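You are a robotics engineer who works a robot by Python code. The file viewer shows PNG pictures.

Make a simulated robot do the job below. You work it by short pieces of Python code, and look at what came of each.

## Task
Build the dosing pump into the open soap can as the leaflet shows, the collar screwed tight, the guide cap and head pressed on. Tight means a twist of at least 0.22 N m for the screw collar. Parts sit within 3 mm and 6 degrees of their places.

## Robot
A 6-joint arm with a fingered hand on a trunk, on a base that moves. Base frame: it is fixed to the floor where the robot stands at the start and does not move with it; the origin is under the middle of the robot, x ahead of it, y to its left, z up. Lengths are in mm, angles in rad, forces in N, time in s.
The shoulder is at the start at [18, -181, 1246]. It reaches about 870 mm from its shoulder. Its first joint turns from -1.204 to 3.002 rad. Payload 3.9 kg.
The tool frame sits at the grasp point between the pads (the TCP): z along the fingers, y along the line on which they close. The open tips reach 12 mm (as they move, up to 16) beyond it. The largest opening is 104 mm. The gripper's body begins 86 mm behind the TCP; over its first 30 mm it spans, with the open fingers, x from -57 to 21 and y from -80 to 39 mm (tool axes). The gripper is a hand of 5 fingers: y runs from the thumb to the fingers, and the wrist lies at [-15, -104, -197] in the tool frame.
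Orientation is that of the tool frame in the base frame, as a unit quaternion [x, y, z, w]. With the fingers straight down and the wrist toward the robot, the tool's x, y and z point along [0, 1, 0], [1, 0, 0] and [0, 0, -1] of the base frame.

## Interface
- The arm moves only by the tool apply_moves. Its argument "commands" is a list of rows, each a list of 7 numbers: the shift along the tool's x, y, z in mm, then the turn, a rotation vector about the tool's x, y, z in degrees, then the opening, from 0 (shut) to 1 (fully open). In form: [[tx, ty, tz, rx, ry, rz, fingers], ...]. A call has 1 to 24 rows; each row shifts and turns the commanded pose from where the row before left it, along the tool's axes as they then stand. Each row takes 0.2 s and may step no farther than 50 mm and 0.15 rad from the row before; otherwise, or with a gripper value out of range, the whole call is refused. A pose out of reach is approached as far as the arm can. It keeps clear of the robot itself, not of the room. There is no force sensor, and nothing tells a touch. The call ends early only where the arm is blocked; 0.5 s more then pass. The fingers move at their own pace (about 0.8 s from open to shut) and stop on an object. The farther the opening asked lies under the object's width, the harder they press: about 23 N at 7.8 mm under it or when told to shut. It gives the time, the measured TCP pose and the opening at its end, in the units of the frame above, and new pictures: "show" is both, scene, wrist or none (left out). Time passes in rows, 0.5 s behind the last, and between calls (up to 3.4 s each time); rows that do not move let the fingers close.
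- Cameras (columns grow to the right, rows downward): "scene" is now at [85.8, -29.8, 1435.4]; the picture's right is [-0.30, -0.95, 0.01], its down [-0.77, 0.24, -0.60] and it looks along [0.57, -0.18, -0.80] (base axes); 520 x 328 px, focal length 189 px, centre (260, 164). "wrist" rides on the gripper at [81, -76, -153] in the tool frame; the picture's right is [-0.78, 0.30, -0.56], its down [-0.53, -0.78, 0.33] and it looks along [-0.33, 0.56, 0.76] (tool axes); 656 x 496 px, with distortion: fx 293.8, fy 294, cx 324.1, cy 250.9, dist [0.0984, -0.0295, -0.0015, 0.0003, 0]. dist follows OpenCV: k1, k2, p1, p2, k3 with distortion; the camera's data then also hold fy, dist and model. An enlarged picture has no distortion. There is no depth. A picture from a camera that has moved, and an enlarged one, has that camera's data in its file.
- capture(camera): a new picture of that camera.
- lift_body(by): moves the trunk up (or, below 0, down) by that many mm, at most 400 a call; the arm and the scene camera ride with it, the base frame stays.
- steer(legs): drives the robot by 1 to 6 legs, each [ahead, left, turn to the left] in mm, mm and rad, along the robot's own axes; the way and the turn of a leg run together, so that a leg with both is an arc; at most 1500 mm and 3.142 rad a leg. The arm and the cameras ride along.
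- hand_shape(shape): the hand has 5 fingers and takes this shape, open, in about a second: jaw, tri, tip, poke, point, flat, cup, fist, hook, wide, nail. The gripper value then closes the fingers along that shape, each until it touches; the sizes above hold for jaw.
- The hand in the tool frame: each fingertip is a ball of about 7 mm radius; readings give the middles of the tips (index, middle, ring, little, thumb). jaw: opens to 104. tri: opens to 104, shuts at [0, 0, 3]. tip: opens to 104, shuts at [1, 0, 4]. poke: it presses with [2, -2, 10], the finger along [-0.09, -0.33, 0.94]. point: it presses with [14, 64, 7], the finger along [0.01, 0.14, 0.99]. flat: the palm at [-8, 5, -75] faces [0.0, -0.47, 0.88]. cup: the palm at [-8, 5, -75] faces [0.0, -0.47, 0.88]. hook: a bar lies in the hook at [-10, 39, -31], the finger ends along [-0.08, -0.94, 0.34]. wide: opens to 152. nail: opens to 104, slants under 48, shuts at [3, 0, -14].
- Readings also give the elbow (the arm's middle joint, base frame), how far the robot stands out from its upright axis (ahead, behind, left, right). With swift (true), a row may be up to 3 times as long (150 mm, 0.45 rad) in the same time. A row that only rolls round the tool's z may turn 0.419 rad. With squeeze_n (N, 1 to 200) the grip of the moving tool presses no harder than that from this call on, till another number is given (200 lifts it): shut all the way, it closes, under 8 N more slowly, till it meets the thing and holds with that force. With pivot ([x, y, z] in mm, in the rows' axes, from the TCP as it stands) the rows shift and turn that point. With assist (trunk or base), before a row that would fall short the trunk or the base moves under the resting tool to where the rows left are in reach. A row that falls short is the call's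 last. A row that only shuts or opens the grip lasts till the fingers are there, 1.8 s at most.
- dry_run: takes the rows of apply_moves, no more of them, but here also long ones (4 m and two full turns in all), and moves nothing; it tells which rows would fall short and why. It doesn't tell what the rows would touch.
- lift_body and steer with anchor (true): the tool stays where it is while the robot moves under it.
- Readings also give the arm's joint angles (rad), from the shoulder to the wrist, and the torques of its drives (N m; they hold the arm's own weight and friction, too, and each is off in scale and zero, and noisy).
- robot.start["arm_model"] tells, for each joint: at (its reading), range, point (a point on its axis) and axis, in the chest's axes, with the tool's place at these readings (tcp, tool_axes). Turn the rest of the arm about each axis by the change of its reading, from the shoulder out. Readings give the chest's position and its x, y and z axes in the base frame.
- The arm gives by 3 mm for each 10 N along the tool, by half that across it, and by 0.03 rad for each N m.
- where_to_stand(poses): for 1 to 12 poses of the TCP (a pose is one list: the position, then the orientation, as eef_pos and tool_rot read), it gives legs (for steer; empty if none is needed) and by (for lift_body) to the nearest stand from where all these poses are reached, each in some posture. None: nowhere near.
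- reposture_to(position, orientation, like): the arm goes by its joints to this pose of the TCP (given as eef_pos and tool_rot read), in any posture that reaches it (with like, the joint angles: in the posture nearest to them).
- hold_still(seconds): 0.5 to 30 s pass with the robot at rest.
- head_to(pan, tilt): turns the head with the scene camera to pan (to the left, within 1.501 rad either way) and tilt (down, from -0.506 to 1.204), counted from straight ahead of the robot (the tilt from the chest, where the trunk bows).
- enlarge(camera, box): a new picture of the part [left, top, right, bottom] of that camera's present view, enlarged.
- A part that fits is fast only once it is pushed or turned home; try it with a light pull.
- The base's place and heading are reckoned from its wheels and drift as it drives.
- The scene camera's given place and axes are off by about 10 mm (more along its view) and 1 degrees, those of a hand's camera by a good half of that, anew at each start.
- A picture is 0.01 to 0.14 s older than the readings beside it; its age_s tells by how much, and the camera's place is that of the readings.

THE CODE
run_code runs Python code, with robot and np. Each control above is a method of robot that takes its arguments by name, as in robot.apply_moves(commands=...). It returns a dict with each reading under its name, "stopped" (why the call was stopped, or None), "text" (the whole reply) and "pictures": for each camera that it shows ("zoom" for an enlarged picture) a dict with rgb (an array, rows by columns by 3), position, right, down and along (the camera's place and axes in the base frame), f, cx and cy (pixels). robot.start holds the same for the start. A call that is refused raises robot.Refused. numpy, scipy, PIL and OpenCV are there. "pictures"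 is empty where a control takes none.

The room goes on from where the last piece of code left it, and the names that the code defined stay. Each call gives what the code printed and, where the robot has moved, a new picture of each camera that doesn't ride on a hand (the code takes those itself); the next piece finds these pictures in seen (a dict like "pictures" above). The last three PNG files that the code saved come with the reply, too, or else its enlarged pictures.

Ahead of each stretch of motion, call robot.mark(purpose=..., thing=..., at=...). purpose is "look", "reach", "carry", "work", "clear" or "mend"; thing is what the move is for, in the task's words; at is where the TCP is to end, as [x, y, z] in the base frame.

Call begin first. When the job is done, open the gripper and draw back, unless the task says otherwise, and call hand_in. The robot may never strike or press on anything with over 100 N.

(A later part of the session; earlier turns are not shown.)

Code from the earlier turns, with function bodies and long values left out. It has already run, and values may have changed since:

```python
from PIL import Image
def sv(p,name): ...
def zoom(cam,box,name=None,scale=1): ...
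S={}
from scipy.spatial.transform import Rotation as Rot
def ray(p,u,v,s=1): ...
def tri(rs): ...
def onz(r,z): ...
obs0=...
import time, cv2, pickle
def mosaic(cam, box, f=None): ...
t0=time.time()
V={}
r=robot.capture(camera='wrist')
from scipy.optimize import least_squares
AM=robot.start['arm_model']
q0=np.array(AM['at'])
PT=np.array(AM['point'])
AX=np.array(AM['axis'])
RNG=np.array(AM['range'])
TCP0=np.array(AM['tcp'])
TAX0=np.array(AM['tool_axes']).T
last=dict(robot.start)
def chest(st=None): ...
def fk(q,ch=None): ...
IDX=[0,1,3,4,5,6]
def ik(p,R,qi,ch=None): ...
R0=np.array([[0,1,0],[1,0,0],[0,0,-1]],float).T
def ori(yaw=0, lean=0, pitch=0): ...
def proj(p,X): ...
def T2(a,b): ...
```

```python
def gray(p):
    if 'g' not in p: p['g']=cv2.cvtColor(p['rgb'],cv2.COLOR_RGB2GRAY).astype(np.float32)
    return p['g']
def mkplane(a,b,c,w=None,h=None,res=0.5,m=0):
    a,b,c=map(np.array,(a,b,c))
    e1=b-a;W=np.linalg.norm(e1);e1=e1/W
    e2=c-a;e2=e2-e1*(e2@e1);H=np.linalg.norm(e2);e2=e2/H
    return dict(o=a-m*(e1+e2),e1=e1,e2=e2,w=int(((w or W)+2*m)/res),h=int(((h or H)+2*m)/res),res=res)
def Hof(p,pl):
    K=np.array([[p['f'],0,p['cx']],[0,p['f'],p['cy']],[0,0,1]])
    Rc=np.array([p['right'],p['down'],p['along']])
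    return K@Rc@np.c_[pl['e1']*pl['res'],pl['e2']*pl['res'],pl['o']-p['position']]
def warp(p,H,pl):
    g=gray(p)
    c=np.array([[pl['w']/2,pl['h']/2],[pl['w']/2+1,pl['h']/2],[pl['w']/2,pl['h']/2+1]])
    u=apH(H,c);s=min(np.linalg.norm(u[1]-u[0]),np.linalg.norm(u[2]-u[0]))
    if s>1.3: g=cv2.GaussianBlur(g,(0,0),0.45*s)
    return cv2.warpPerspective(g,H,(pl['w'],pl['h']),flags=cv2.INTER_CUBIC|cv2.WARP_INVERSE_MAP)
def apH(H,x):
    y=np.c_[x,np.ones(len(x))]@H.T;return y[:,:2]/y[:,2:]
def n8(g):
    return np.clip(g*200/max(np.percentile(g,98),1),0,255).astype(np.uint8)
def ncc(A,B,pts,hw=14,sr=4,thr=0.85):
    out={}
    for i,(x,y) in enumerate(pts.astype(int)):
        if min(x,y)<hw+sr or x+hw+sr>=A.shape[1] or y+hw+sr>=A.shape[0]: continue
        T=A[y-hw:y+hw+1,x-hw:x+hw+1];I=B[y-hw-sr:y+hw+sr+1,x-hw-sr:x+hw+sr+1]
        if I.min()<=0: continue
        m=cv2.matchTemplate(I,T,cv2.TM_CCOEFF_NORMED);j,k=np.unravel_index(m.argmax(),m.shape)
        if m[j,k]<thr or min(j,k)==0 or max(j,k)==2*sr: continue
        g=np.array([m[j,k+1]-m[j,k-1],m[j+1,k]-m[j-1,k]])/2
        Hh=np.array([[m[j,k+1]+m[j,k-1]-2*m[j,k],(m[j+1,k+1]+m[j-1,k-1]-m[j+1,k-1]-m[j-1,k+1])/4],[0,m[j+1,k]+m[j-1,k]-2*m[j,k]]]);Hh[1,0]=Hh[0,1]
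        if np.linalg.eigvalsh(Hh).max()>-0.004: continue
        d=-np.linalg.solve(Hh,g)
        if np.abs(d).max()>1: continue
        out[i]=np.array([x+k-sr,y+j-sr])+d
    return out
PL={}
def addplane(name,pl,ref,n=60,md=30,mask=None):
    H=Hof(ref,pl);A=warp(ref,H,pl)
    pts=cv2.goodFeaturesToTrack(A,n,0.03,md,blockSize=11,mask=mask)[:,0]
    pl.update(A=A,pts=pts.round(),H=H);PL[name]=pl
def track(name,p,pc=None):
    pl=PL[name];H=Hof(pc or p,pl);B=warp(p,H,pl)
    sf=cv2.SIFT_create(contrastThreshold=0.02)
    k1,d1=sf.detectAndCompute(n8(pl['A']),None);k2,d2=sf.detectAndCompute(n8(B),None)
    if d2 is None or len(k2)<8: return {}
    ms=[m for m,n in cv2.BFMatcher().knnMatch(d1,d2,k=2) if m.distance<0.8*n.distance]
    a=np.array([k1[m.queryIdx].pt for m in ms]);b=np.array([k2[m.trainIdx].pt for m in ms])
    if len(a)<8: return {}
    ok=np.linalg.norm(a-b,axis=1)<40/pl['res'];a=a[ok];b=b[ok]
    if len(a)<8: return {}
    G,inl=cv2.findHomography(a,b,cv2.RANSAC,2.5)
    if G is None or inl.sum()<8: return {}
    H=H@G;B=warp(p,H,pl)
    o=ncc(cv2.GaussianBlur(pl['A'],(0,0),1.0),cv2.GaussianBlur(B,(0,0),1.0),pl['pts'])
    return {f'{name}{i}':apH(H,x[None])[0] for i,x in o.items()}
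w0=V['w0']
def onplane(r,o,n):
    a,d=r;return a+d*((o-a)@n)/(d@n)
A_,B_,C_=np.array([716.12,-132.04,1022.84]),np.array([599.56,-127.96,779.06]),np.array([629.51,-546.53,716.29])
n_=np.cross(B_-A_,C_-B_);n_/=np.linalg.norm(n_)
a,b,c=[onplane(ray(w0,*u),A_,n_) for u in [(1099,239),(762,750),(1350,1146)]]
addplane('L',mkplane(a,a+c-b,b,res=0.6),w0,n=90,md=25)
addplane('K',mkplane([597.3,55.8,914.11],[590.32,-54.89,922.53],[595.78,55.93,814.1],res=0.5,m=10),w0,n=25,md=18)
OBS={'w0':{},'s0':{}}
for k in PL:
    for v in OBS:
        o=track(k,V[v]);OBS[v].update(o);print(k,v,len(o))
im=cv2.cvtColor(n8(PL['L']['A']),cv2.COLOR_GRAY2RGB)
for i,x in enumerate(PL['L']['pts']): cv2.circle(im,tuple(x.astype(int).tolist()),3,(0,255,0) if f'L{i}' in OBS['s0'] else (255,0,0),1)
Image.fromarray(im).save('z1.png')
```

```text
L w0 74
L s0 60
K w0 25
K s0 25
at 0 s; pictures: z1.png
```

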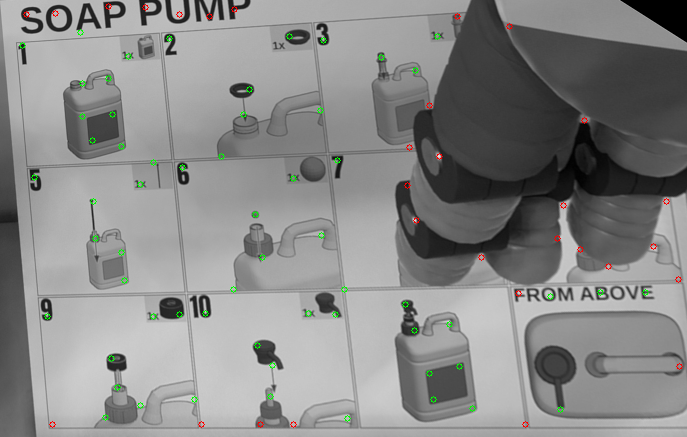

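```python
WC_P=np.array([81,-76,-153.])
def tool_of(st):
    return np.array(st['eef_pos'],float),Rot.from_quat(st['tool_rot']).as_matrix()
def crop(p,c,hw,sc=1,draw=None,gain=1.0):
    x0,y0=int(c[0]-hw),int(c[1]-hw)
    M=np.array([[sc,0,-x0*sc],[0,sc,-y0*sc]],float)
    im=cv2.warpAffine(p['rgb'],M,(int(2*hw*sc),int(2*hw*sc)),flags=cv2.INTER_CUBIC)
    im=np.clip(im*gain,0,255).astype(np.uint8)
    for pts,col in (draw or []):
        for u in np.atleast_2d(pts):
            cv2.circle(im,(int(round((u[0]-x0)*sc*16)),int(round((u[1]-y0)*sc*16))),14,col,-1,cv2.LINE_AA,4)
    return im,(x0,y0,sc)
def sph(p,X,r,n=40):
    d=X-p['position'];L=np.linalg.norm(d);d=d/L
    a=np.cross(d,p['down']);a/=np.linalg.norm(a);b=np.cross(d,a)
    t=np.linspace(0,2*np.pi,n,endpoint=False)
    return proj(p,X+r*L/np.sqrt(L*L-r*r)*(np.outer(np.cos(t),a)+np.outer(np.sin(t),b)))
p_,R_=tool_of(robot.start);tips=p_+np.array(robot.start['fingertips'])@R_.T
ims=[]
for v,i,hw,sc in [('w0',1,150,1.6),('w0',4,150,1.6),('s0',0,60,4),('s0',4,60,4)]:
    im,o=crop(V[v],proj(V[v],tips[i]),hw,sc,[(sph(V[v],t,7),(255,255,0)) for t in tips],1.5);ims.append(im);print(o)
Image.fromarray(np.vstack([np.hstack(ims[:2]),np.hstack(ims[2:])])).save('z1.png')
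```

```text
(1199, 784, 1.6)
(935, 1415, 1.6)
(715, 145, 4)
(863, 339, 4)
at 0 s; pictures: z1.png
```

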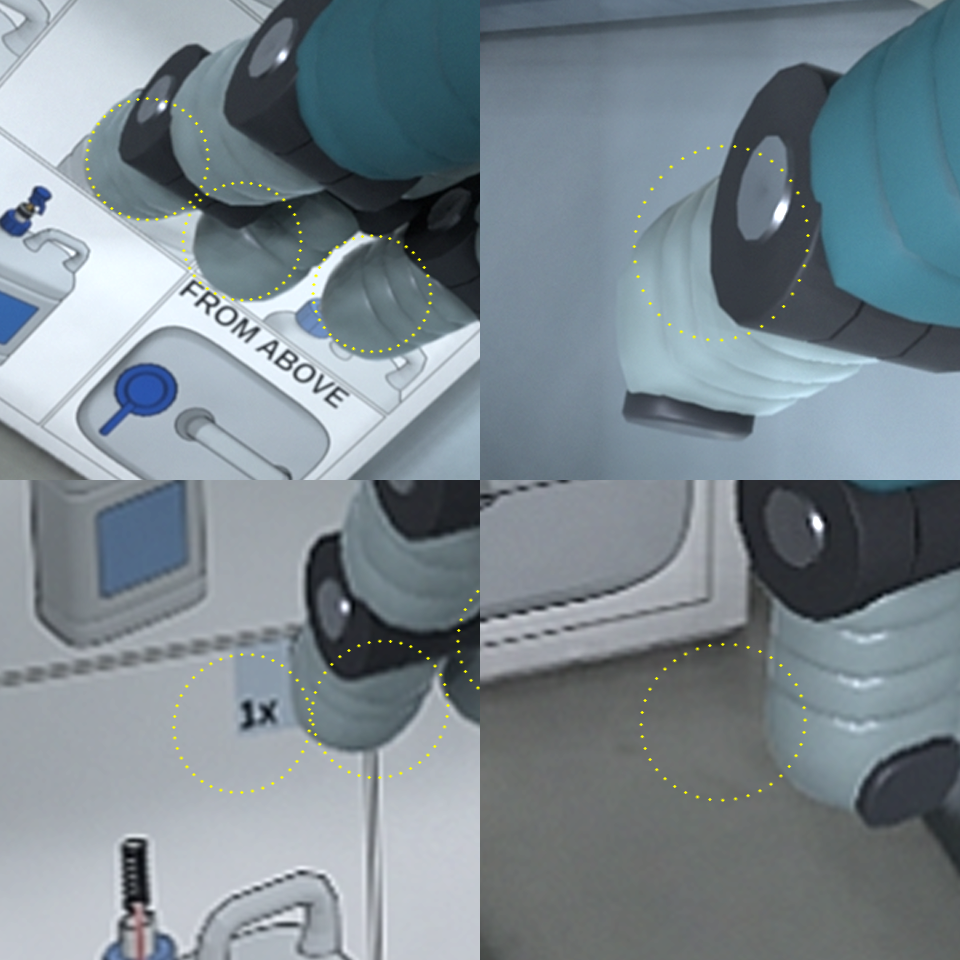

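```python
from scipy.sparse import lil_matrix
def corr(p,c,dv=None):
    # c: camera correction [rot(3, rad, cam axes), shift(3, cam axes), f scale]; dv: per-view correction
    Rc=np.array([p['right'],p['down'],p['along']]).T
    U,_,Vt=np.linalg.svd(Rc);Rc=U@Vt
    r=c[:3].copy();t=c[3:6].copy()
    if dv is not None: r=r+dv[:3];t=t+dv[3:6]
    R2=Rc@Rot.from_rotvec(r).as_matrix()
    q=dict(p);q.update(position=p['position']+Rc@t,right=R2[:,0],down=R2[:,1],along=R2[:,2],f=p['f']*(1+c[6]))
    return q
CAL={'scene':np.zeros(7),'wrist':np.zeros(7)};DV={};PTS={};CIR={};COBS={};KOBS={}
def cv_(v): return corr(V[v],CAL[V[v]['cam']],DV.get(v))
def conv(p,q,u,v,s):  # pixel of zoom p (shown at scale s) -> pixel of mosaic q
    o,d=ray(p,u,v,s);return proj(q,o+d*100)
for k,(a,b) in obs0.items():
    if k in('bc',):continue
    OBS['s0']['m_'+k]=conv(S[a[0]],V['s0'],a[1],a[2],2);OBS['w0']['m_'+k]=conv(S[b[0]],V['w0'],b[1],b[2],1.6)
for k,a,b in [('b1',(109,603),(109,449)),('b2',(845,431),(1212,1116)),('b3',(917,555),(1138,1331)),('l1',(390,77),(1099,239)),('l2',(455,471),(762,750)),('l3',(929,377),(1350,1146))]:
    OBS['s0']['m_'+k]=np.array(a,float);OBS['w0']['m_'+k]=np.array(b,float)
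KOBS['w0']=[(tips[0],(1286.5,884),1.5),(tips[1],(1356.5,936),1.5),(tips[2],(1435,971.5),1.5),(tips[4],(1080,1609),2.)]
KOBS['s0']=[(tips[0],(804.5,197),1.5),(tips[4],(954,401.5),2.)]
EQ=[('m_b1','m_b2',2,.5),('m_b2','m_b3',2,.5),('m_l2','m_l3',2,.5),('m_tube','m_th',0,3),('m_tube','m_th',1,3)]
def cres(p,c,e):
    d=p['along']+np.outer((e[:,0]-p['cx'])/p['f'],p['right'])+np.outer((e[:,1]-p['cy'])/p['f'],p['down'])
    X=p['position']+d*((c[2]-p['position'][2])/d[:,2])[:,None]
    a=np.arctan2(X[:,1]-c[1],X[:,0]-c[0])
    Y=c[:3]+c[3]*np.c_[np.cos(a),np.sin(a),0*a];Tn=np.c_[-np.sin(a),np.cos(a),0*a]
    u=proj(p,Y);t=proj(p,Y+0.01*Tn)-u;t/=np.linalg.norm(t,axis=1)[:,None]
    return (e-u)[:,0]*t[:,1]-(e-u)[:,1]*t[:,0]
SV=[0.002,0.4]
def BA(verbose=True):
    views=[v for v in V if v in OBS or v in COBS]
    for v in views: OBS.setdefault(v,{});COBS.setdefault(v,{})
    cnt={}
    for v in views:
        for k in OBS[v]: cnt.setdefault(k,[]).append(v)
    pk=[k for k in cnt if len(cnt[k])>1]
    for k in pk:
        if k not in PTS: PTS[k]=tri([ray(cv_(v),*OBS[v][k]) for v in cnt[k]])[0]
    ck=[k for k in CIR if sum(k in COBS[v] for v in views)>1]
    ix={};x=[];sc=[]
    def add(k,val,s): ix[k]=slice(len(x),len(x)+len(val));x.extend(val);sc.extend(s)
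    for c in CAL: add(c,CAL[c],[.001]*3+[1]*3+[.001])
    for v in views: add(('v',v),DV.get(v,np.zeros(6)),[.001]*3+[1]*3)
    for k in pk: add(k,PTS[k],[1]*3)
    for k in ck: add(('c',k),CIR[k],[1]*4)
    x=np.array(x);sc=np.array(sc)
    vk={v:[k for k in OBS[v] if k in ix] for v in views}
    vi={v:np.array([np.arange(ix[k].start,ix[k].stop) for k in vk[v]],int).reshape(-1,3) for v in views}
    vo={v:np.array([OBS[v][k] for k in vk[v]]).reshape(-1,2) for v in views}
    vw={v:np.array([1.0 if k[:2]=='m_' else 0.4 for k in vk[v]]) for v in views}
    def f(x,deps=None,rep=None):
        out=[]
        def put(r,*ks):
            out.append(np.ravel(r))
            if deps is not None: deps.append((np.size(r),ks))
        put(x[ix['scene']]/np.array([.015]*3+[8,8,12,.003]),'scene');put(x[ix['wrist']]/np.array([.009]*3+[5,5,7,.003]),'wrist')
        for v in views:
            cam=V[v]['cam'];dv=x[ix[('v',v)]]
            put(dv/np.array([SV[0]]*3+[SV[1]]*3),('v',v))
            p=corr(V[v],x[ix[cam]],dv)
            if len(vk[v]):
                r=(proj(p,x[vi[v]])-vo[v]);
                if rep is not None: rep[v]=np.sqrt((r**2).mean())
                r=r/vw[v][:,None]
                if deps is None: put(r)
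                else:
                    for k,rr in zip(vk[v],r): put(rr,cam,('v',v),k)
            for X,u,s in KOBS.get(v,[]):
                put((proj(p,X)-u)/p['f']*((X-p['position'])@p['along'])/s,cam,('v',v))
            for k,e in COBS[v].items():
                if ('c',k) in ix:
                    r=cres(p,x[ix[('c',k)]],e)
                    if rep is not None: rep[v,k]=np.sqrt((r**2).mean())
                    put(r/(0.4*np.sqrt(len(e)/6)),cam,('v',v),('c',k))
        for a,b,i,s in EQ:
            if a in ix and b in ix: put((x[ix[a]][i]-x[ix[b]][i])/s,a,b)
        return np.concatenate(out)
    deps=[];n=len(f(x,deps));J=lil_matrix((n,len(x)));i=0
    for m,ks in deps:
        for k in ks: J[i:i+m,ix[k]]=1
        i+=m
    from scipy.optimize._numdiff import approx_derivative,group_columns
    J=J.tocsc();grp=group_columns(J)
    g=lambda y:f(y*sc);y=x/sc
    for it in range(12):
        r=g(y);Jm=approx_derivative(g,y,abs_step=1e-4,method='2-point',sparsity=(J,grp))
        w=1/np.sqrt(1+(r/2.5)**2) if it>1 else np.ones(len(r))
        Jw=Jm.multiply(w[:,None]).tocsr();Hs=(Jw.T@Jw).toarray()
        d=-np.linalg.solve(Hs+1e-6*np.eye(len(y)),Jw.T@(r*w));y=y+d
        if it>3 and np.abs(d).max()<0.005: break
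    x=y*sc;sd=np.sqrt(np.diag(np.linalg.inv(Hs+1e-6*np.eye(len(y)))))*sc
    for c in CAL: CAL[c]=x[ix[c]]
    for v in views: DV[v]=x[ix[('v',v)]]
    for k in pk: PTS[k]=x[ix[k]]
    for k in ck: CIR[k]=x[ix[('c',k)]]
    rep={};f(x,None,rep)
    if verbose:
        u=np.array([57.3]*3+[1]*3+[100])
        for c in CAL: print(c,CAL[c]*u,'+-',sd[ix[c]]*u)
        for v in views: print(v,DV[v]*u[:6],'rms',round(rep.get(v,0),2),len(vk[v]),{k[1]:round(float(e),1) for k,e in rep.items() if isinstance(k,tuple) and k[0]==v and e>0.7})
        for k in pk:
            if k[:2]=='m_' and verbose>1: print(k,PTS[k],sd[ix[k]])
        for k in ck: print(k,CIR[k],sd[ix[('c',k)]])
BA(2)
K=np.array([PTS[k] for k in PTS if k[0]=='K']);print(K.mean(0),np.linalg.svd(K-K.mean(0))[1:],)
```

```text
scene [-0.49 -0.66 -1.01 -1.53 -1.79 10.59  0.04] +- [0.39 0.34 0.38 3.42 3.33 6.75 0.29]
wrist [-0.09  0.25  0.15 -0.45 -1.18  6.31 -0.04] +- [0.37 0.33 0.37 1.42 1.56 2.92 0.29]
s0 [-0.01 -0.01 -0.01 -0.   -0.    0.01] rms 0.34 101 {}
w0 [-0.    0.01  0.01 -0.   -0.01  0.02] rms 0.21 101 {}
m_cap [556.01  65.93 724.87] [ 7.75  6.28 14.1 ]
m_hous [510.8    3.92 805.37] [ 6.39  4.66 11.79]
m_ball [562.67 -48.43 714.61] [ 7.77  3.99 14.46]
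m_gask [505.88 -55.77 720.94] [ 6.45  3.77 14.08]
m_spring [ 501.94 -156.03  754.91] [ 6.16  2.56 13.22]
m_head [ 522.66 -257.62  741.62] [ 6.72  3.6  13.87]
m_post [ 492.15 -254.9   725.9 ] [ 6.05  3.54 14.14]
m_collar [ 533.89 -379.71  736.78] [ 7.21  6.27 14.45]
m_tube [560.87 -95.42 940.04] [7.15 2.55 8.56]
m_th [562.41 -95.29 757.11] [ 7.45  3.11 13.24]
m_b1 [596.85 148.46 708.44] [ 8.91  8.31 14.56]
m_b2 [ 603.58 -445.1   708.45] [ 8.63  7.95 14.56]
m_b3 [ 471.41 -445.59  708.5 ] [ 5.73  7.9  14.56]
m_l1 [ 796.53 -129.22  966.65] [13.22  3.16  8.89]
m_l2 [ 651.77 -125.55  702.45] [10.04  3.26 15.34]
m_l3 [ 642.01 -547.02  702.42] [ 9.88 10.62 15.34]
[632.51  18.04 837.61] (array([128.19, 114.33,   0.91]), array([[ 0.02, -0.92,  0.4 ],
       [ 0.  ,  0.4 ,  0.92],
       [-1.  , -0.01,  0.01]]))
at 0 s; pictures: none, as the robot has not moved
```

```python
V['s0b']=mosaic('scene',[0,0,520,328],f=480.)
im=np.clip(V['s0b']['rgb']*1.7,0,255).astype(np.uint8);Image.fromarray(im).save('z1.png');print(im.shape)
for x in (680,700,720):
    print(onplane(ray(cv_('s0'),83,191),np.array([x,0,0]),np.array([1,0,0])))
```

```text
(832, 1319, 3)
[ 680.     72.45 1001.5 ]
[700.    75.97 986.95]
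[720.    79.49 972.4 ]
at 0 s; pictures: z1.png
```

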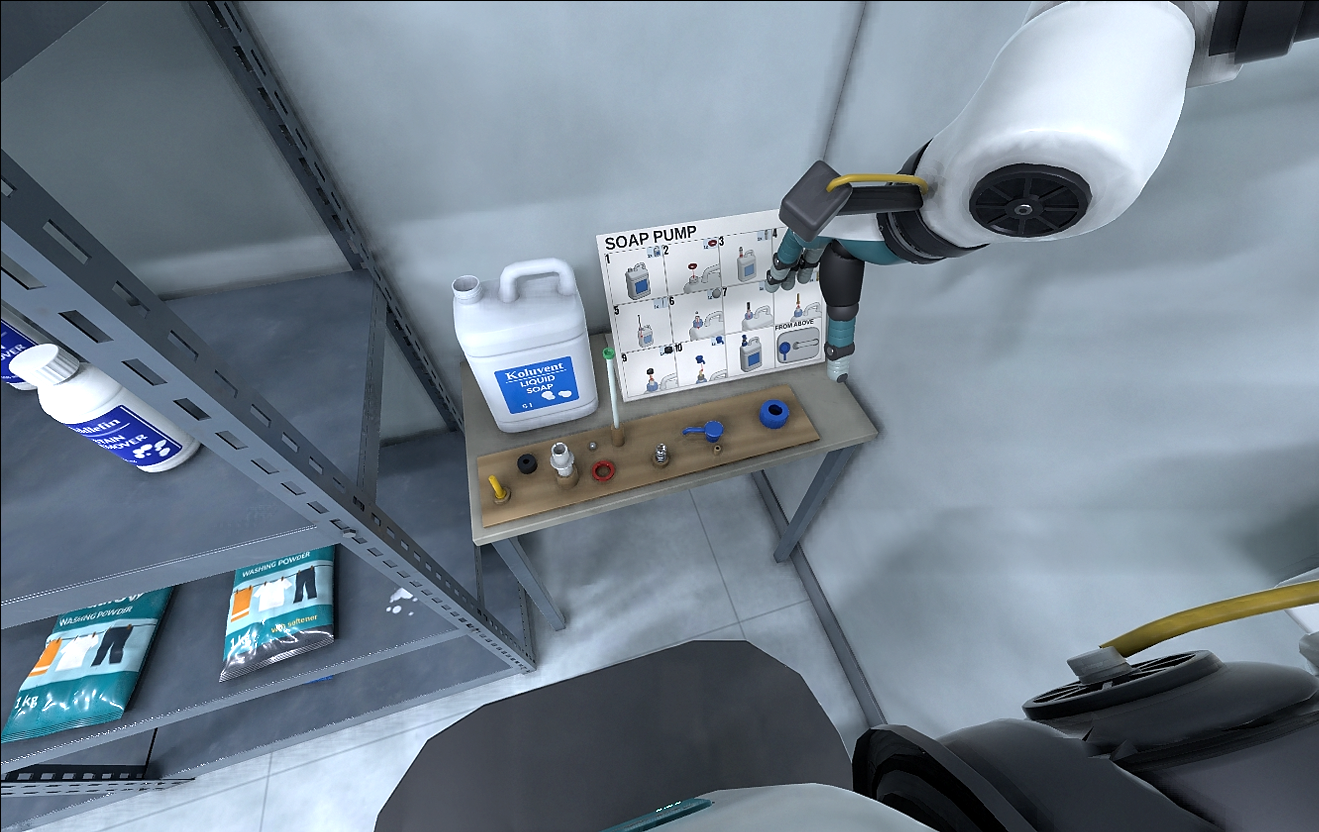

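```python
p=corr(V['s0b'],CAL['scene'])
for n,u,z in [('rack near foot',(535,671),0),('leg L',(560,630),0),('leg R',(782,562),0),('skirt',(795,560),0),('skirt',(868,725),0),('skirt',(752,478),0),('tab FL',(474,541),702),('tab FR',(879,433),702),('tab BL',(461,363),702),('tab B',(600,335),702),('rack front2',(195,780),0)]:
    print(n,onz(ray(p,*u),z))
for u in [(0,150),(372,500),(245,0),(465,425),(380,275)]:
    o,d=ray(p,*u);print(u,np.degrees(np.arctan2(d[1],d[0])),onplane((o,d),np.array([0,225,0]),np.array([0,1,0])))
o,d=ray(p,865,0);print(onplane((o,d),np.array([0,-625,0]),np.array([0,1,0])))
```

```text
rack near foot [379.07 219.69   0.  ]
leg L [461.75 139.9   -0.  ]
leg R [ 467.84 -534.2     0.  ]
skirt [ 462.64 -574.72    0.  ]
skirt [  26.7 -567.2    0. ]
skirt [ 759.55 -557.89    0.  ]
tab FL [447.67 164.64 702.  ]
tab FR [ 455.2  -559.07  702.  ]
tab BL [839.2  167.82 702.  ]
tab B [ 841.82 -119.82  702.  ]
rack front2 [ 370.28 1018.37    0.  ]
(0, 150) 36.763075506489635 [ 435.89  225.   1305.81]
(372, 500) 36.754149264784076 [436.01 225.   901.7 ]
(245, 0) 17.63325905503155 [ 898.06  225.   1262.87]
(465, 425) 18.686842934085263 [849.62 225.   491.15]
(380, 275) 18.829296102316878 [843.47 225.   926.36]
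[ 957.26 -625.   1201.62]
at 0 s; pictures: none, as the robot has not moved
```

```python
def stand(bx,by,h,dz=0):
    Rch,pch=chest(robot.start);Rz=Rot.from_euler('z',h,degrees=True).as_matrix()
    return Rz@Rch,Rz@pch+[bx,by,dz]
def scan(p,ch,lean=0,pitch=0,yaws=range(-120,181,15)):
    out={}
    for seq in ([y for y in yaws if y>=0],[y for y in yaws if y<0][::-1]):
        q=q0.copy()
        for y in seq:
            q1,e=ik(np.array(p,float),ori(y,lean,pitch),q,ch)
            if e<1: q=q1;out[y]=(q1,fk(q1,ch)[2][3])
    return dict(sorted(out.items()))
for st in [(0,0,0),(100,0,0),(100,0,15),(130,-20,20)]:
    ch=stand(*st);print('stand',st)
    for n,p,l in [('neck',(697,75,1000),0),('high',(697,75,1250),0),('gask',(506,-56,716),0),('gask30',(506,-56,716),30),('collar',(534,-380,725),0),('pist',(495,118,765),0)]:
        o=scan(p,ch,l);print(' ',n,[(y,int(v[1][1])) for y,v in o.items()])
```

```text
stand (0, 0, 0)
  neck []
  high []
  gask []
  gask30 [(-15, -191)]
  collar []
  pist []
stand (100, 0, 0)
  neck []
  high []
  gask []
  gask30 [(-15, -195)]
  collar [(-30, -382), (-15, -395)]
  pist []
stand (100, 0, 15)
  neck []
  high []
  gask []
  gask30 [(0, -302)]
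  collar [(-30, -457), (-15, -467), (0, -470)]
  pist []
stand (130, -20, 20)
  neck []
  high []
  gask []
  gask30 [(0, -339)]
  collar [(15, -498)]
  pist []
at 0 s; pictures: none, as the robot has not moved
```

```python
rng=np.random.default_rng(0)
def allik(p,R,ch=None,n=25):
    sols=[];best=None
    for i in range(n):
        qi=rng.uniform(RNG[:,0],RNG[:,1]) if i else q0
        q,e=ik(np.array(p,float),R,qi,ch)
        if best is None or e<best[1]: best=(q,e)
        if e<0.5 and all(np.abs(q-s).max()>0.05 for s in sols): sols.append(q)
    return sols,best
for n,p,R in [('start',(364.8,-246.1,1131.6),ori()),('gask',(506,-56,716),ori()),('neck',(697,75,1000),ori()),('collar',(534,-380,725),ori())]:
    s,b=allik(p,R);print(n,len(s),b)
    for q in s: print('   ',q,fk(q)[2][3])
    w=robot.where_to_stand(poses=[list(map(float,p))+Rot.from_matrix(R).as_quat().tolist()]);print(w['text'])
```

```text
start 2 (array([ 0.04,  2.32,  0.  ,  2.27, -1.5 ,  0.63, -2.23]), np.float64(1.0563706320337902e-13))
    [ 0.04  2.32  0.    2.27 -1.5   0.63 -2.23] [  46.1  -424.35 1471.4 ]
    [ 0.69  0.99  0.    2.29 -2.02  1.95 -2.51] [ 153.35 -459.11 1122.45]
legs: []
by: 0.0
gask 0 (array([ 0.2 , -0.4 ,  0.  ,  1.34, -0.46, -0.88,  0.11]), np.float64(3.74448781520476))
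legs: [[0.0, 150.0, 0.0]]
by: 0.0
neck 1 (array([ 1.17, -0.32,  0.  ,  0.72,  2.85,  1.25, -2.89]), np.float64(3.6068218673213293e-13))
    [ 1.17 -0.32  0.    0.72  2.85  1.25 -2.89] [ 317.35  -77.67 1143.14]
legs: [[75.0, 75.0, 0.0], [0.0, 0.0, 0.262]]
by: 0.0
collar 2 (array([ 0.34,  0.55,  0.  ,  1.01, -2.37,  0.78,  2.74]), np.float64(1.894523738460335e-13))
    [ 0.32  0.34  0.    1.27  0.41 -0.93 -0.13] [ 135.29 -293.47  955.71]
    [ 0.34  0.55  0.    1.01 -2.37  0.78  2.74] [ 132.52 -354.57  986.19]
legs: []
by: -100.0
at 0 s; pictures: scene
```

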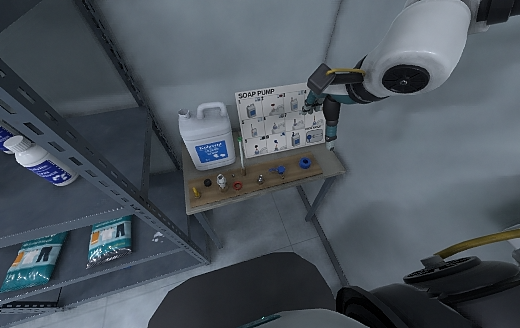

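```python
AXn=AX/np.maximum(np.linalg.norm(AX,axis=1),1e-9)[:,None]
U_,_,Vt_=np.linalg.svd(TAX0);TAX0=U_@Vt_
def fkb(Q):
    n=len(Q);R=np.tile(np.eye(3),(n,1,1));t=np.zeros((n,3));P=np.zeros((n,7,3));A=np.zeros((n,7,3))
    for i in range(7):
        P[:,i]=R@PT[i]+t;A[:,i]=R@AXn[i]
        if i==2: continue
        a=AXn[i];Kk=np.array([[0,-a[2],a[1]],[a[2],0,-a[0]],[-a[1],a[0],0]]);th=(Q[:,i]-q0[i])[:,None,None]
        Ri=np.eye(3)+np.sin(th)*Kk+(1-np.cos(th))*(Kk@Kk)
        t=np.einsum('nij,nj->ni',R,PT[i]-Ri@PT[i])+t;R=R@Ri
    return R@TCP0+t,R@TAX0,P,A
def ikb(p,R,Q,it=40,mg=0.0):
    # targets in chest axes
    Q=Q.copy();lo=RNG[:,0]+mg;hi=RNG[:,1]-mg;lo[2]=hi[2]=0
    for k in range(it):
        pp,RR,P,A=fkb(Q)
        e=np.c_[p-pp,300*Rot.from_matrix(R@RR.transpose(0,2,1)).as_rotvec()]
        J=np.concatenate([np.cross(A,pp[:,None]-P),300*A],2).transpose(0,2,1)
        lam=(0.3*np.linalg.norm(e,axis=1)+0.5)**2
        d=np.einsum('nji,nj->ni',J,np.linalg.solve(J@J.transpose(0,2,1)+lam[:,None,None]*np.eye(6),e[...,None])[...,0])
        Q=np.clip(Q+np.clip(d,-.5,.5),lo,hi)
    pp,RR,P,A=fkb(Q)
    e=np.linalg.norm(np.c_[p-pp,300*Rot.from_matrix(R@RR.transpose(0,2,1)).as_rotvec()],axis=1)
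    return Q,e,P
def solve(poses,ch,seeds,mg=0.03):
    Rch,pch=ch;seeds=np.atleast_2d(seeds);m=len(seeds)
    p=np.repeat(np.array([(np.array(a,float)-pch)@Rch for a,b in poses]),m,0);R=np.repeat(np.array([Rch.T@b for a,b in poses]),m,0)
    Q,e,P=ikb(p,R,np.tile(seeds,(len(poses),1)),mg=mg)
    return Q.reshape(len(poses),m,7),e.reshape(len(poses),m),(P@Rch.T+pch).reshape(len(poses),m,7,3)
seeds=np.array([[a,b,0,c,d,e,f] for a,b,c in [(0.5,0.2,1.3),(0.3,2.2,1.8),(1.5,0.8,1.5)] for d,e,f in [(0,-1,0),(1.2,-1,0),(-1.2,-1,0),(0,-1,1.5),(0,-1,-1.5),(-2.2,1,-2.4),(2.2,1,2.4),(-2.2,1,2.4),(2.2,1,-2.4),(-1.4,.8,-1.8),(1.4,.8,1.8)]],float)
def uniq(Q,e):
    out=[]
    for q,x in zip(Q,e):
        if x<0.5 and all(np.abs(q-s).max()>0.05 for s in out): out.append(q)
    return out
ch=stand(90,0,28)
t0=time.time()
for n,p in [('neck',(697,75,1000)),('high',(697,75,1260)),('gask',(506,-56,716)),('collar',(534,-380,725)),('pist',(495,118,765))]:
    ys=list(range(-90,136,30))
    Q,e,P=solve([(p,ori(y)) for y in ys],ch,seeds)
    print(n)
    for y,a,b in zip(ys,Q,e): print('  ',y,[np.round(q[IDX],1).tolist() for q in uniq(a,b)])
print(time.time()-t0)
```

```text
neck
   -90 []
   -60 [[0.9, -0.2, 1.2, -0.9, -2.0, 1.3]]
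   -30 [[0.7, -0.2, 1.4, -0.8, -1.8, 0.8], [0.7, 0.0, 1.7, 2.6, 2.0, -2.5]]
   0 [[0.7, -0.2, 1.7, -0.5, -1.7, 0.3]]
   30 [[0.7, -0.0, 1.8, 0.0, -1.7, -0.0]]
   60 [[0.7, 0.1, 1.7, 0.5, -1.8, -0.4], [0.7, 0.4, 1.5, -2.4, 1.6, 2.6]]
   90 [[0.8, 0.2, 1.5, 0.8, -1.9, -0.8], [0.9, 0.4, 1.2, -2.2, 1.7, 2.1]]
   120 [[1.0, 0.3, 0.8, -2.3, 2.0, 1.5]]
high
   -90 []
   -60 []
   -30 []
   0 []
   30 []
   60 []
   90 []
   120 []
gask
   -90 [[0.1, -0.2, 1.4, -0.8, -1.8, 2.0]]
   -60 [[-0.1, -0.3, 1.6, -0.9, -1.5, 1.6], [-0.1, 0.0, 1.9, 2.5, 1.7, -1.7]]
   -30 [[-0.2, -0.2, 1.8, -0.8, -1.2, 1.1], [-0.2, 0.2, 2.0, 2.7, 1.4, -2.1]]
   0 [[-0.3, -0.1, 1.9, -0.4, -1.0, 0.5]]
   30 [[-0.3, 0.1, 2.0, 0.1, -1.0, -0.0], [-0.3, 0.6, 1.9, -2.7, 0.8, -3.0]]
   60 [[-0.3, 0.3, 2.0, 0.6, -1.1, -0.5], [-0.3, 0.6, 1.7, -2.1, 0.8, 2.4]]
   90 [[-0.2, 0.4, 1.9, 1.0, -1.3, -1.0], [-0.1, 0.6, 1.5, -1.9, 1.1, 1.8]]
   120 [[0.0, 0.4, 1.7, 1.0, -1.7, -1.5], [0.1, 0.5, 1.3, -2.0, 1.5, 1.3]]
collar
   -90 [[-0.4, 0.7, 1.7, 0.1, -1.7, 2.2], [-0.3, 1.0, 1.6, -2.7, 1.5, -1.0]]
   -60 [[-0.6, 0.8, 1.8, 0.1, -1.3, 2.0], [-0.6, 1.2, 1.7, -2.7, 1.2, -1.1]]
   -30 [[-0.9, 1.0, 1.8, -0.1, -0.8, 1.9]]
   0 [[-1.1, 1.3, 1.5, -0.8, -0.3, 2.5]]
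   30 [[-1.0, 1.5, 1.4, -2.5, -0.3, -2.2]]
   60 [[-0.8, 1.4, 1.4, 2.7, -0.5, -1.8], [-0.7, 1.1, 1.1, -0.6, 0.7, 1.2]]
   90 [[-0.4, 1.2, 1.2, 2.1, -1.1, -1.9], [-0.3, 1.0, 0.8, -1.0, 1.2, 0.9]]
   120 [[-0.1, 1.0, 1.1, 1.7, -1.5, -2.2], [-0.0, 1.0, 0.6, -1.5, 1.6, 0.6]]
pist
   -90 []
   -60 []
   -30 []
   0 [[-0.1, -0.3, 2.0, 2.6, 1.2, -2.8]]
   30 []
   60 [[-0.0, -0.3, 1.9, 0.1, -1.3, -0.7], [-0.0, 0.1, 1.8, -2.7, 1.2, 2.6]]
   90 [[0.1, -0.2, 1.8, 0.4, -1.6, -1.0], [0.1, 0.2, 1.6, -2.4, 1.4, 2.0]]
   120 [[0.3, -0.1, 1.7, 0.6, -1.8, -1.4], [0.3, 0.1, 1.4, -2.4, 1.7, 1.6]]
0.6303131580352783
at 0 s; pictures: none, as the robot has not moved
```

```python
sd2=np.array([[.3,.1,0,1.5,a,-1.3,b] for a,b in [(0,0),(-.8,1.2),(.8,-1)]]+[[-.4,.8,0,1.7,0,-1.2,1.8]])
def yrange(p,ch,lean=0,pitch=0,mg=0.05):
    ys=np.arange(-120,181,10)
    Q,e,P=solve([(p,ori(y,lean,pitch)) for y in ys],ch,sd2,mg)
    ok=((e<0.5)&(Q[:,:,5]<-0.25)&(Q[:,:,1]<1.4)&(np.abs(Q[:,:,4])<1.8)).any(1)
    s='';i=0
    while i<len(ys):
        if ok[i]:
            j=i
            while j+1<len(ys) and ok[j+1]: j+=1
            s+=f'[{ys[i]},{ys[j]}]';i=j
        i+=1
    return s
KP=[('neck',(697,75,990),0),('n+60',(697,75,1060),0),('n+130',(697,75,1130),0),('n+130l30',(697,75,1130),30),('high30',(697,75,1265),30),('high45',(697,75,1265),45),('gask30',(506,-56,716),30),('hous',(511,4,800),0),('collar',(534,-380,725),0),('head',(523,-258,735),0),('cap',(556,66,718),0),('pist',(495,118,765),0)]
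for st in [(40,0,30),(40,0,40),(80,0,30),(80,0,40),(40,60,25),(40,60,35),(60,40,35),(60,40,35,80),(60,40,35,-80)]:
    ch=stand(*st);print(st,' '.join(f'{n}{yrange(p,ch,l)}' for n,p,l in KP))
```

```text
(40, 0, 30) neck[-70,120] n+60[-50,90] n+130[-30,60] n+130l30[-80,60] high30[-50,-50] high45[-90,60] gask30[-120,110] hous[-80,130] collar[-120,-10][100,160] head[-100,60][100,150] cap[-120,160] pist[30,140]
(40, 0, 40) neck[-50,110] n+60[-20,100] n+130[40,80] n+130l30[-60,60] high30[30,30] high45[-80,-50][-10,50] gask30[-120,120] hous[-70,140] collar[-120,-50][130,170] head[-100,-10][140,180] cap[-110,170] pist[-80,140]
(80, 0, 30) neck[-60,100] n+60[-40,80] n+130 n+130l30[-80,60] high30 high45[-80,-40][0,50] gask30[-120,110] hous[-80,-80][0,130] collar[-120,-10][120,180] head[-90,20][120,160] cap[-120,160] pist[50,130]
(80, 0, 40) neck[-40,110] n+60[20,100] n+130[70,70] n+130l30[-10,70] high30 high45[-10,50] gask30[-120,120] hous[-70,150] collar[-120,-70][160,180] head[-100,-10][160,180] cap[-90,150] pist[20,140]
(40, 60, 25) neck[-70,100] n+60[-50,80] n+130[-40,50] n+130l30[-80,60] high30 high45[-90,40] gask30[-120,150] hous[-80,120] collar[-120,-10][80,80] head[-110,50][90,140] cap[-120,170] pist[20,130]
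(40, 60, 35) neck[-50,100] n+60[-30,90] n+130[40,70] n+130l30[-60,60] high30[20,30] high45[-80,-60][-20,40] gask30[-120,110] hous[-70,140] collar[-120,-50] head[-110,-10][130,170] cap[-110,160] pist[-80,140]
(60, 40, 35) neck[-50,100] n+60[-20,90] n+130 n+130l30[-60,60] high30 high45[-80,-60][-10,50] gask30[-120,110] hous[-70,140] collar[-120,-50][120,160] head[-100,-10][140,180] cap[-100,150] pist[-80,-80][10,130]
(60, 40, 35, 80) neck[-70,120] n+60[-50,100] n+130[-30,90] n+130l30[-80,70] high30[0,50] high45[-90,60] gask30[-110,110][180,180] hous[-90,150] collar[-120,-20] head[-120,10][110,180] cap[-110,150] pist[-120,170]
(60, 40, 35, -80) neck[-10,90] n+60 n+130 n+130l30[10,50] high30 high45[10,30] gask30[-110,20][80,110] hous[-50,140] collar[160,180] head[-90,-80][170,180] cap[-70,130] pist[30,120]
at 0 s; pictures: none, as the robot has not moved
```

```python
KP2=KP[:3]+[('high0',(697,75,1265),0)]+KP[4:]
for st in [(0,0,30),(0,0,30,80),(20,30,30),(20,30,30,80),(40,20,30,100),(20,60,25,80),(20,0,35,80),(40,20,32,60)]:
    ch=stand(*st);print(st,' '.join(f'{n}{yrange(p,ch,l)}' for n,p,l in KP2))
```

```text
(0, 0, 30) neck[-70,100] n+60[-70,100] n+130[-70,100] high0[-50,80] high30[-80,50] high45[-100,40] gask30[-120,100] hous[-80,130] collar[-120,0][90,90] head[-110,150] cap[-90,130] pist[-120,-90][10,150]
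(0, 0, 30, 80) neck[-60,90] n+60[-70,100] n+130[-70,100] high0[-60,90] high30[-80,50] high45[-100,50] gask30[-100,60] hous[-120,160] collar[-120,30] head[-120,110] cap[-60,100] pist[-80,140]
(20, 30, 30) neck[-90,110] n+60[-60,90] n+130[-40,70] high0 high30[-60,-50][10,40] high45[-90,50] gask30[-120,120][170,170] hous[-80,130] collar[-120,-10][90,90] head[-110,30][50,50][100,150] cap[-120,150] pist[-90,-90][10,140]
(20, 30, 30, 80) neck[-80,110] n+60[-90,110] n+130[-60,100][120,120] high0[-20,20] high30[-70,60] high45[-100,50] gask30[-110,70] hous[-100,140] collar[-120,20] head[-120,120] cap[-70,110] pist[-110,170]
(40, 20, 30, 100) neck[-90,110] n+60[-80,120] n+130[-60,100] high0 high30[-70,50] high45[-100,60] gask30[-100,70] hous[-110,150] collar[-120,-10][20,20] head[-120,130] cap[-70,110] pist[-110,-70][-20,170]
(20, 60, 25, 80) neck[-80,100] n+60[-90,110] n+130[-70,110] high0[-30,40] high30[-80,60] high45[-100,50] gask30[-110,60] hous[-110,140] collar[-120,30] head[-120,100] cap[-80,110] pist[-120,-70][-30,160]
(20, 0, 35, 80) neck[-80,110] n+60[-90,120] n+130[-50,100] high0 high30[-70,60] high45[-90,60] gask30[-100,80] hous[-100,150] collar[-120,-10] head[-120,170] cap[-70,120] pist[-110,170]
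(40, 20, 32, 60) neck[-100,120] n+60[-60,100] n+130[-40,90] high0 high30[-60,-40][0,50] high45[-90,50] gask30[-110,100] hous[-90,140] collar[-120,-10] head[-120,60][90,180] cap[-100,140] pist[-120,-70][-10,180]
at 0 s; pictures: none, as the robot has not moved
```

```python
ch=stand(10,10,31)
for p,R in [((430,-130,1000),ori(-20,30)),((440,-90,950),ori(-40,30)),((450,-80,1080),ori(0,20)),((430,-60,900),ori(-55,30))]:
    Q,e,P=solve([(p,R)],ch,sd2[:3]);qs=uniq(Q[0],e[0]);print(p,qs)
    if not qs: continue
    for s in np.linspace(0,1,11):
        pp,RR,PP=fk(q0+(qs[0]-q0)*s,ch);print('  ',pp.round(),'z',RR[:,2],'cam',(pp+RR@WC_P).round(),'elb',PP[3].round(),'wr',PP[5].round())
```

```text
(430, -130, 1000) []
(440, -90, 950) []
(450, -80, 1080) []
(430, -60, 900) []
at 0 s; pictures: none, as the robot has not moved
```

```python
def rmap(ch,y,R,xs=range(420,760,30),zs=range(1300,690,-50)):
    ps=[((x,y,z),R) for z in zs for x in xs]
    Q,e,P=solve(ps,ch,sd2,0.04)
    ok=((e<0.5)&(Q[:,:,5]<-0.2)&(Q[:,:,1]<1.45)&(np.abs(Q[:,:,4])<1.9)).any(1).reshape(len(zs),len(xs))
    return [''.join('#' if o else '.' for o in row) for row in ok]
for st in [(0,0,30,0),(0,0,30,100),(-40,40,27,50),(-20,40,30,100)]:
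    ch=stand(*st);print(st,'x=420..750')
    cols=[rmap(ch,y,ori(*o)) for y,o in [(-250,(0,0)),(-90,(20,0)),(-90,(-10,35)),(-60,(-60,30)),(0,(30,0)),(75,(40,0)),(75,(0,35))]]
    for z,row in zip(range(1300,690,-50),zip(*cols)): print('%5d '%z,'  '.join(row))
```

```text
(0, 0, 30, 0) x=420..750
 1300  ..........##  ...........#  ....##...###  ..........##  ..........##  .........##.  .........###
 1250  ..........##  ...........#  ......######  ..........##  ..........##  .........###  ........####
 1200  ........####  ..........##  .......#####  ..........##  ..........##  .........###  .......#####
 1150  ........####  ...#.....###  ........####  .........###  .........###  ........####  ......######
 1100  .........###  ....########  ........####  .......#####  ........####  .......#####  ....########
 1050  .........###  ....########  ........####  ..##########  ......######  ......######  ..##########
 1000  .........###  ...#########  .......#####  ..##########  ...#########  ...#########  .###########
  950  ........####  ..##########  ......######  ..##########  .###########  .###########  ############
  900  ........####  .###########  ...#########  .###########  ############  .###########  ############
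  850  ......######  ############  ############  .###########  ############  ############  ############
  800  ....########  ############  ############  ############  ############  ############  ############
  750  ############  ############  ############  ############  ############  ###########.  ############
  700  ###########.  ###########.  ###########.  ###########.  ###########.  ##########..  ##########..
(0, 0, 30, 100) x=420..750
 1300  ........####  ..........##  .......#####  ..........##  ..........##  .........###  .......#####
 1250  ........####  ...#.....###  ........####  .........###  .........###  ........####  ......######
 1200  .........###  ....########  ........####  .......#####  ........####  .......#####  ....########
 1150  .........###  ....########  ........####  ..##########  ......######  ......######  ..##########
 1100  .........###  ...#########  .......#####  ..##########  ...#########  ...#########  .###########
 1050  ........####  ..##########  ......######  ..##########  .###########  .###########  ############
 1000  ........####  .###########  ...#########  .###########  ############  .###########  ############
  950  ......######  ############  ############  .###########  ############  ############  ############
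  900  ....########  ############  ############  ############  ############  ############  ############
  850  ############  ############  ############  ############  ############  ###########.  ############
  800  ###########.  ###########.  ###########.  ###########.  ###########.  ##########..  ##########..
  750  ##########..  ##########..  ##########..  ##########..  #########...  #########...  #########...
  700  ########....  #########...  ..######....  ########....  ########....  #######.....  #######.....
(-40, 40, 27, 50) x=420..750
 1300  ........####  .........###  .....#######  .........###  .........##.  ........###.  .......#####
 1250  ......######  ........####  ......######  ........####  ........####  ........###.  ......######
 1200  .......#####  ...#...#####  ......######  .......#####  .......#####  .......#####  ....########
 1150  .......#####  ...#########  .......#####  ......######  ......######  ......######  ..##########
 1100  .......#####  ...#########  ......######  ############  ....########  ....########  .###########
 1050  .......#####  ...#########  ......######  ############  .###########  ..##########  .###########
 1000  .......#####  ..##########  .....#######  ############  ############  ############  ############
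  950  ......######  ############  ...#########  ############  ############  ###########.  ############
  900  .....#######  ############  ############  ############  ############  ###########.  ############
  850  ...########.  ###########.  ############  ############  ###########.  ##########..  ###########.
  800  ##########..  ###########.  ###########.  ###########.  ##########..  #########...  ##########..
  750  #########...  ##########..  ##########..  ##########..  #########...  ########....  #########...
  700  ########....  ########....  ########....  #########...  ########....  #######.....  ########....
(-20, 40, 30, 100) x=420..750
 1300  ........####  ....#....###  ........####  .........###  .........###  .........###  ......######
 1250  .........###  .....#######  ........####  .........###  ........####  ........####  ....########
 1200  .........###  .....#######  ........####  .......#####  ......######  .......#####  ...#########
 1150  .........###  ......######  ........####  .....#######  ...#########  .....#######  ..##########
 1100  .........###  .....#######  ........####  .###########  ..##########  ...#########  ..##########
 1050  ........####  .....#######  .......#####  ############  .###########  ############  .###########
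 1000  ........####  ...#########  .....#######  ############  ############  ############  ############
  950  ......######  ############  ..##########  ############  ############  ############  ############
  900  ....########  ############  ############  ############  ############  ###########.  ############
  850  ###########.  ###########.  ############  ############  ###########.  ##########..  ###########.
  800  ##########..  ###########.  ###########.  ###########.  ##########..  #########...  ##########..
  750  #########...  #########...  #########...  ##########..  #########...  ########....  #########...
  700  #######.....  ########....  ..#####.....  ########....  ########....  #######.....  #######.....
at 0 s; pictures: none, as the robot has not moved
```

```python
PLAN=[('gask',(506,-56,716),[-60],30),('gup',(580,-20,1020),[-40,-20,0,20],30),('nk-30',(697,75,985),[-30],0),('nk90',(697,75,985),[90],0),
('hous',(511,4,800),[20,40,60],0),('hup',(590,40,1090),[20,40,60],0),('hn',(697,75,1110),[20,40,60],0),
('col',(534,-380,725),[-60,-40,-20,0],0),('cup',(590,-100,1000),[-20,0,20,40],0),('cn',(697,75,1060),[70],0),
('tube',(561,-95,1000),[-40,-20,0,20],40),('tup',(605,30,1240),[-40,-20,0,20],40),('tn',(697,75,1265),[-40,-20,0,20],40),
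('ball',(563,-48,715),[0,20,40],0),('pist',(495,118,765),[30,50,70],0),('cap',(556,66,718),[10,30,50,70],0),('head',(523,-258,735),[-20],0),('hd2',(697,75,1110),[80],0)]
poses=[(p,ori(y,l)) for n,p,ys,l in PLAN for y in ys];own=[n for n,p,ys,l in PLAN for y in ys]
def margin(Q):
    lo=RNG[:,0].copy();hi=RNG[:,1].copy();lo[3]=0.45;hi[5]=-0.15;hi[1]=1.5
    return np.minimum(Q-lo,hi-Q)[...,IDX].min(-1)
def score(st):
    Q,e,P=solve(poses,stand(*st),sd2[[0,3]],0.0)
    m=np.where(e<0.5,margin(Q),-e/300).max(1)
    return {n:max(x for o,x in zip(own,m) if o==n) for n,_,_,_ in PLAN}
res=[]
t0=time.time()
for bx in (-30,0,30):
  for by in (0,50,100,150,200):
    for h in (10,15,20,25,30,35):
      for dz in (0,50,100):
        if by/10+h<25 or by/10+h>42: continue
        s=score((bx,by,h,dz));v=np.sort(list(s.values()));res.append((v[0],v[:5].mean(),(bx,by,h,dz),s))
res.sort(key=lambda r:-r[0]-r[1]);print(time.time()-t0)
for r in res[:8]+[r for r in res if r[2][0]>=0][:8]+[r for r in res if r[2][3]==0][:4]: print(round(r[0],2),round(r[1],2),r[2],[(k,round(float(x),2)) for k,x in sorted(r[3].items(),key=lambda a:a[1])[:5]])
```

```text
9.667803287506104
0.28 0.35 (0, 0, 35, 100) [('hd2', 0.28), ('hup', 0.32), ('tube', 0.33), ('hn', 0.39), ('nk90', 0.41)]
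0.25 0.33 (0, 50, 30, 100) [('hd2', 0.25), ('hup', 0.32), ('nk90', 0.32), ('tube', 0.36), ('tn', 0.39)]
0.21 0.28 (30, 50, 30, 100) [('hd2', 0.21), ('tup', 0.26), ('tube', 0.28), ('hn', 0.32), ('hup', 0.32)]
0.18 0.3 (30, 100, 25, 100) [('hd2', 0.18), ('hn', 0.32), ('hup', 0.33), ('cn', 0.33), ('tube', 0.34)]
0.18 0.28 (0, 0, 30, 100) [('nk90', 0.18), ('hup', 0.23), ('hd2', 0.3), ('nk-30', 0.34), ('gask', 0.37)]
0.2 0.26 (30, 0, 35, 100) [('tup', 0.2), ('hd2', 0.24), ('tube', 0.25), ('hup', 0.3), ('hn', 0.33)]
0.19 0.27 (30, 0, 30, 100) [('hup', 0.19), ('hd2', 0.23), ('nk-30', 0.3), ('tube', 0.31), ('pist', 0.33)]
0.22 0.24 (30, 0, 25, 100) [('nk-30', 0.22), ('hup', 0.22), ('hd2', 0.24), ('pist', 0.25), ('gask', 0.29)]
0.28 0.35 (0, 0, 35, 100) [('hd2', 0.28), ('hup', 0.32), ('tube', 0.33), ('hn', 0.39), ('nk90', 0.41)]
0.25 0.33 (0, 50, 30, 100) [('hd2', 0.25), ('hup', 0.32), ('nk90', 0.32), ('tube', 0.36), ('tn', 0.39)]
0.21 0.28 (30, 50, 30, 100) [('hd2', 0.21), ('tup', 0.26), ('tube', 0.28), ('hn', 0.32), ('hup', 0.32)]
0.18 0.3 (30, 100, 25, 100) [('hd2', 0.18), ('hn', 0.32), ('hup', 0.33), ('cn', 0.33), ('tube', 0.34)]
0.18 0.28 (0, 0, 30, 100) [('nk90', 0.18), ('hup', 0.23), ('hd2', 0.3), ('nk-30', 0.34), ('gask', 0.37)]
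0.2 0.26 (30, 0, 35, 100) [('tup', 0.2), ('hd2', 0.24), ('tube', 0.25), ('hup', 0.3), ('hn', 0.33)]
0.19 0.27 (30, 0, 30, 100) [('hup', 0.19), ('hd2', 0.23), ('nk-30', 0.3), ('tube', 0.31), ('pist', 0.33)]
0.22 0.24 (30, 0, 25, 100) [('nk-30', 0.22), ('hup', 0.22), ('hd2', 0.24), ('pist', 0.25), ('gask', 0.29)]
0.03 0.16 (0, 0, 25, 0) [('hup', 0.03), ('tup', 0.12), ('hd2', 0.2), ('tube', 0.22), ('nk90', 0.23)]
0.01 0.15 (0, 100, 20, 0) [('hup', 0.01), ('hd2', 0.13), ('tup', 0.19), ('nk90', 0.21), ('tn', 0.22)]
0.01 0.15 (0, 0, 30, 0) [('hup', 0.01), ('hd2', 0.15), ('tube', 0.15), ('tup', 0.21), ('tn', 0.22)]
0.01 0.15 (0, 50, 25, 0) [('hup', 0.01), ('hd2', 0.13), ('tube', 0.17), ('tup', 0.2), ('tn', 0.21)]
at 0 s; pictures: none, as the robot has not moved
```

```python
ch=stand(0,15,34,95)
for p,R in [((500,-100,1060),ori(-50,30)),((480,-70,1000),ori(-55,30)),((520,-80,1080),ori(-20,30)),((540,-60,1100),ori(20,0)),((450,-70,900),ori(-55,30))]:
    Q,e,P=solve([(p,R)],ch,sd2[:3]);qs=uniq(Q[0],e[0]);print(p,qs)
    if not qs: continue
    for s in np.linspace(0,1,9):
        pp,RR,PP=fk(q0+(qs[0]-q0)*s,ch);print('  ',pp.round(),'z',RR[:,2],'cam',(pp+RR@WC_P).round(),'elb',PP[3].round(),'wr',PP[5].round())
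```

```text
(500, -100, 1060) [array([-0.21,  0.48,  0.  ,  2.47, -0.24, -1.78,  1.77])]
   [ 439.   17. 1229.] z [ 0. -0. -1.] cam [ 330.   41. 1382.] elb [ 273. -307. 1571.] wr [ 361.  -54. 1426.]
   [ 395.  112. 1268.] z [-0.33  0.67 -0.66] cam [ 366.   41. 1441.] elb [ 304. -342. 1509.] wr [ 364.  -62. 1405.]
   [ 398.  150. 1356.] z [-0.29  0.95  0.1 ] cam [ 429.  -11. 1451.] elb [ 323. -367. 1438.] wr [ 366.  -70. 1383.]
   [ 450.  120. 1426.] z [0.15 0.71 0.69] cam [ 473.  -64. 1388.] elb [ 328. -381. 1362.] wr [ 368.  -78. 1361.]
   [ 522.   49. 1432.] z [0.69 0.19 0.69] cam [ 470.  -73. 1297.] elb [ 319. -382. 1285.] wr [ 369.  -85. 1338.]
   [ 575.  -26. 1370.] z [ 0.97 -0.18  0.17] cam [ 436.  -41. 1242.] elb [ 297. -372. 1211.] wr [ 369.  -91. 1312.]
   [ 588.  -77. 1268.] z [ 0.87 -0.21 -0.45] cam [ 415.   -7. 1240.] elb [ 263. -350. 1145.] wr [ 366.  -95. 1283.]
   [ 561. -100. 1157.] z [ 0.6   0.04 -0.8 ] cam [ 425.   -9. 1252.] elb [ 219. -317. 1090.] wr [ 359.  -96. 1253.]
   [ 500. -100. 1060.] z [ 0.38  0.32 -0.87] cam [ 446.  -46. 1233.] elb [ 169. -275. 1049.] wr [ 347.  -92. 1223.]
(480, -70, 1000) [array([-0.2 ,  0.03,  0.  ,  2.3 , -0.61, -1.55,  1.59])]
   [ 439.   17. 1229.] z [ 0. -0. -1.] cam [ 330.   41. 1382.] elb [ 273. -307. 1571.] wr [ 361.  -54. 1426.]
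   [ 406.  108. 1265.] z [-0.32  0.67 -0.67] cam [ 373.   36. 1436.] elb [ 309. -350. 1493.] wr [ 372.  -67. 1399.]
   [ 414.  142. 1346.] z [-0.29  0.95  0.09] cam [ 438.  -19. 1441.] elb [ 326. -376. 1402.] wr [ 380.  -77. 1369.]
   [ 467.  109. 1410.] z [0.11 0.7  0.71] cam [ 487.  -75. 1372.] elb [ 324. -383. 1307.] wr [ 384.  -85. 1336.]
   [ 535.   35. 1409.] z [0.63 0.15 0.76] cam [ 488.  -84. 1270.] elb [ 302. -370. 1214.] wr [ 383.  -88. 1300.]
   [ 584.  -41. 1338.] z [ 0.93 -0.27  0.26] cam [ 456.  -46. 1198.] elb [ 263. -339. 1133.] wr [ 378.  -87. 1263.]
   [ 590.  -87. 1223.] z [ 0.87 -0.31 -0.38] cam [ 427.   -0. 1183.] elb [ 210. -291. 1069.] wr [ 367.  -81. 1226.]
   [ 553.  -95. 1102.] z [ 0.62 -0.04 -0.78] cam [ 425.   12. 1190.] elb [ 149. -230. 1028.] wr [ 350.  -68. 1192.]
   [ 480.  -70. 1000.] z [ 0.41  0.29 -0.87] cam [ 431.  -11. 1173.] elb [  85. -160. 1012.] wr [ 329.  -49. 1163.]
(520, -80, 1080) []
(540, -60, 1100) []
(450, -70, 900) [array([-0.39, -0.05,  0.  ,  2.08, -0.72, -1.2 ,  1.81])]
   [ 439.   17. 1229.] z [ 0. -0. -1.] cam [ 330.   41. 1382.] elb [ 273. -307. 1571.] wr [ 361.  -54. 1426.]
   [ 418.  101. 1252.] z [-0.31  0.66 -0.68] cam [ 388.   36. 1427.] elb [ 312. -350. 1489.] wr [ 381.  -68. 1394.]
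   [ 439.  134. 1311.] z [-0.24  0.97  0.03] cam [ 464.  -21. 1416.] elb [ 329. -376. 1394.] wr [ 397.  -81. 1355.]
   [ 498.  109. 1347.] z [0.22 0.77 0.6 ] cam [ 512.  -79. 1327.] elb [ 320. -384. 1295.] wr [ 405.  -91. 1308.]
   [ 563.   46. 1322.] z [0.75 0.27 0.61] cam [ 502.  -91. 1207.] elb [ 287. -374. 1201.] wr [ 404.  -97. 1257.]
   [ 601.  -21. 1237.] z [ 0.98 -0.14  0.11] cam [ 454.  -53. 1122.] elb [ 234. -345. 1122.] wr [ 393.  -97. 1202.]
   [ 591.  -66. 1120.] z [ 0.85 -0.21 -0.48] cam [ 414.   -4. 1097.] elb [ 166. -300. 1063.] wr [ 371.  -90. 1149.]
   [ 538.  -81. 1001.] z [ 0.58  0.02 -0.82] cam [ 405.   13. 1097.] elb [  92. -241. 1031.] wr [ 339.  -74. 1102.]
   [450. -70. 900.] z [ 0.41  0.29 -0.87] cam [ 401.  -11. 1073.] elb [  20. -172. 1027.] wr [ 299.  -49. 1063.]
at 0 s; pictures: none, as the robot has not moved
```

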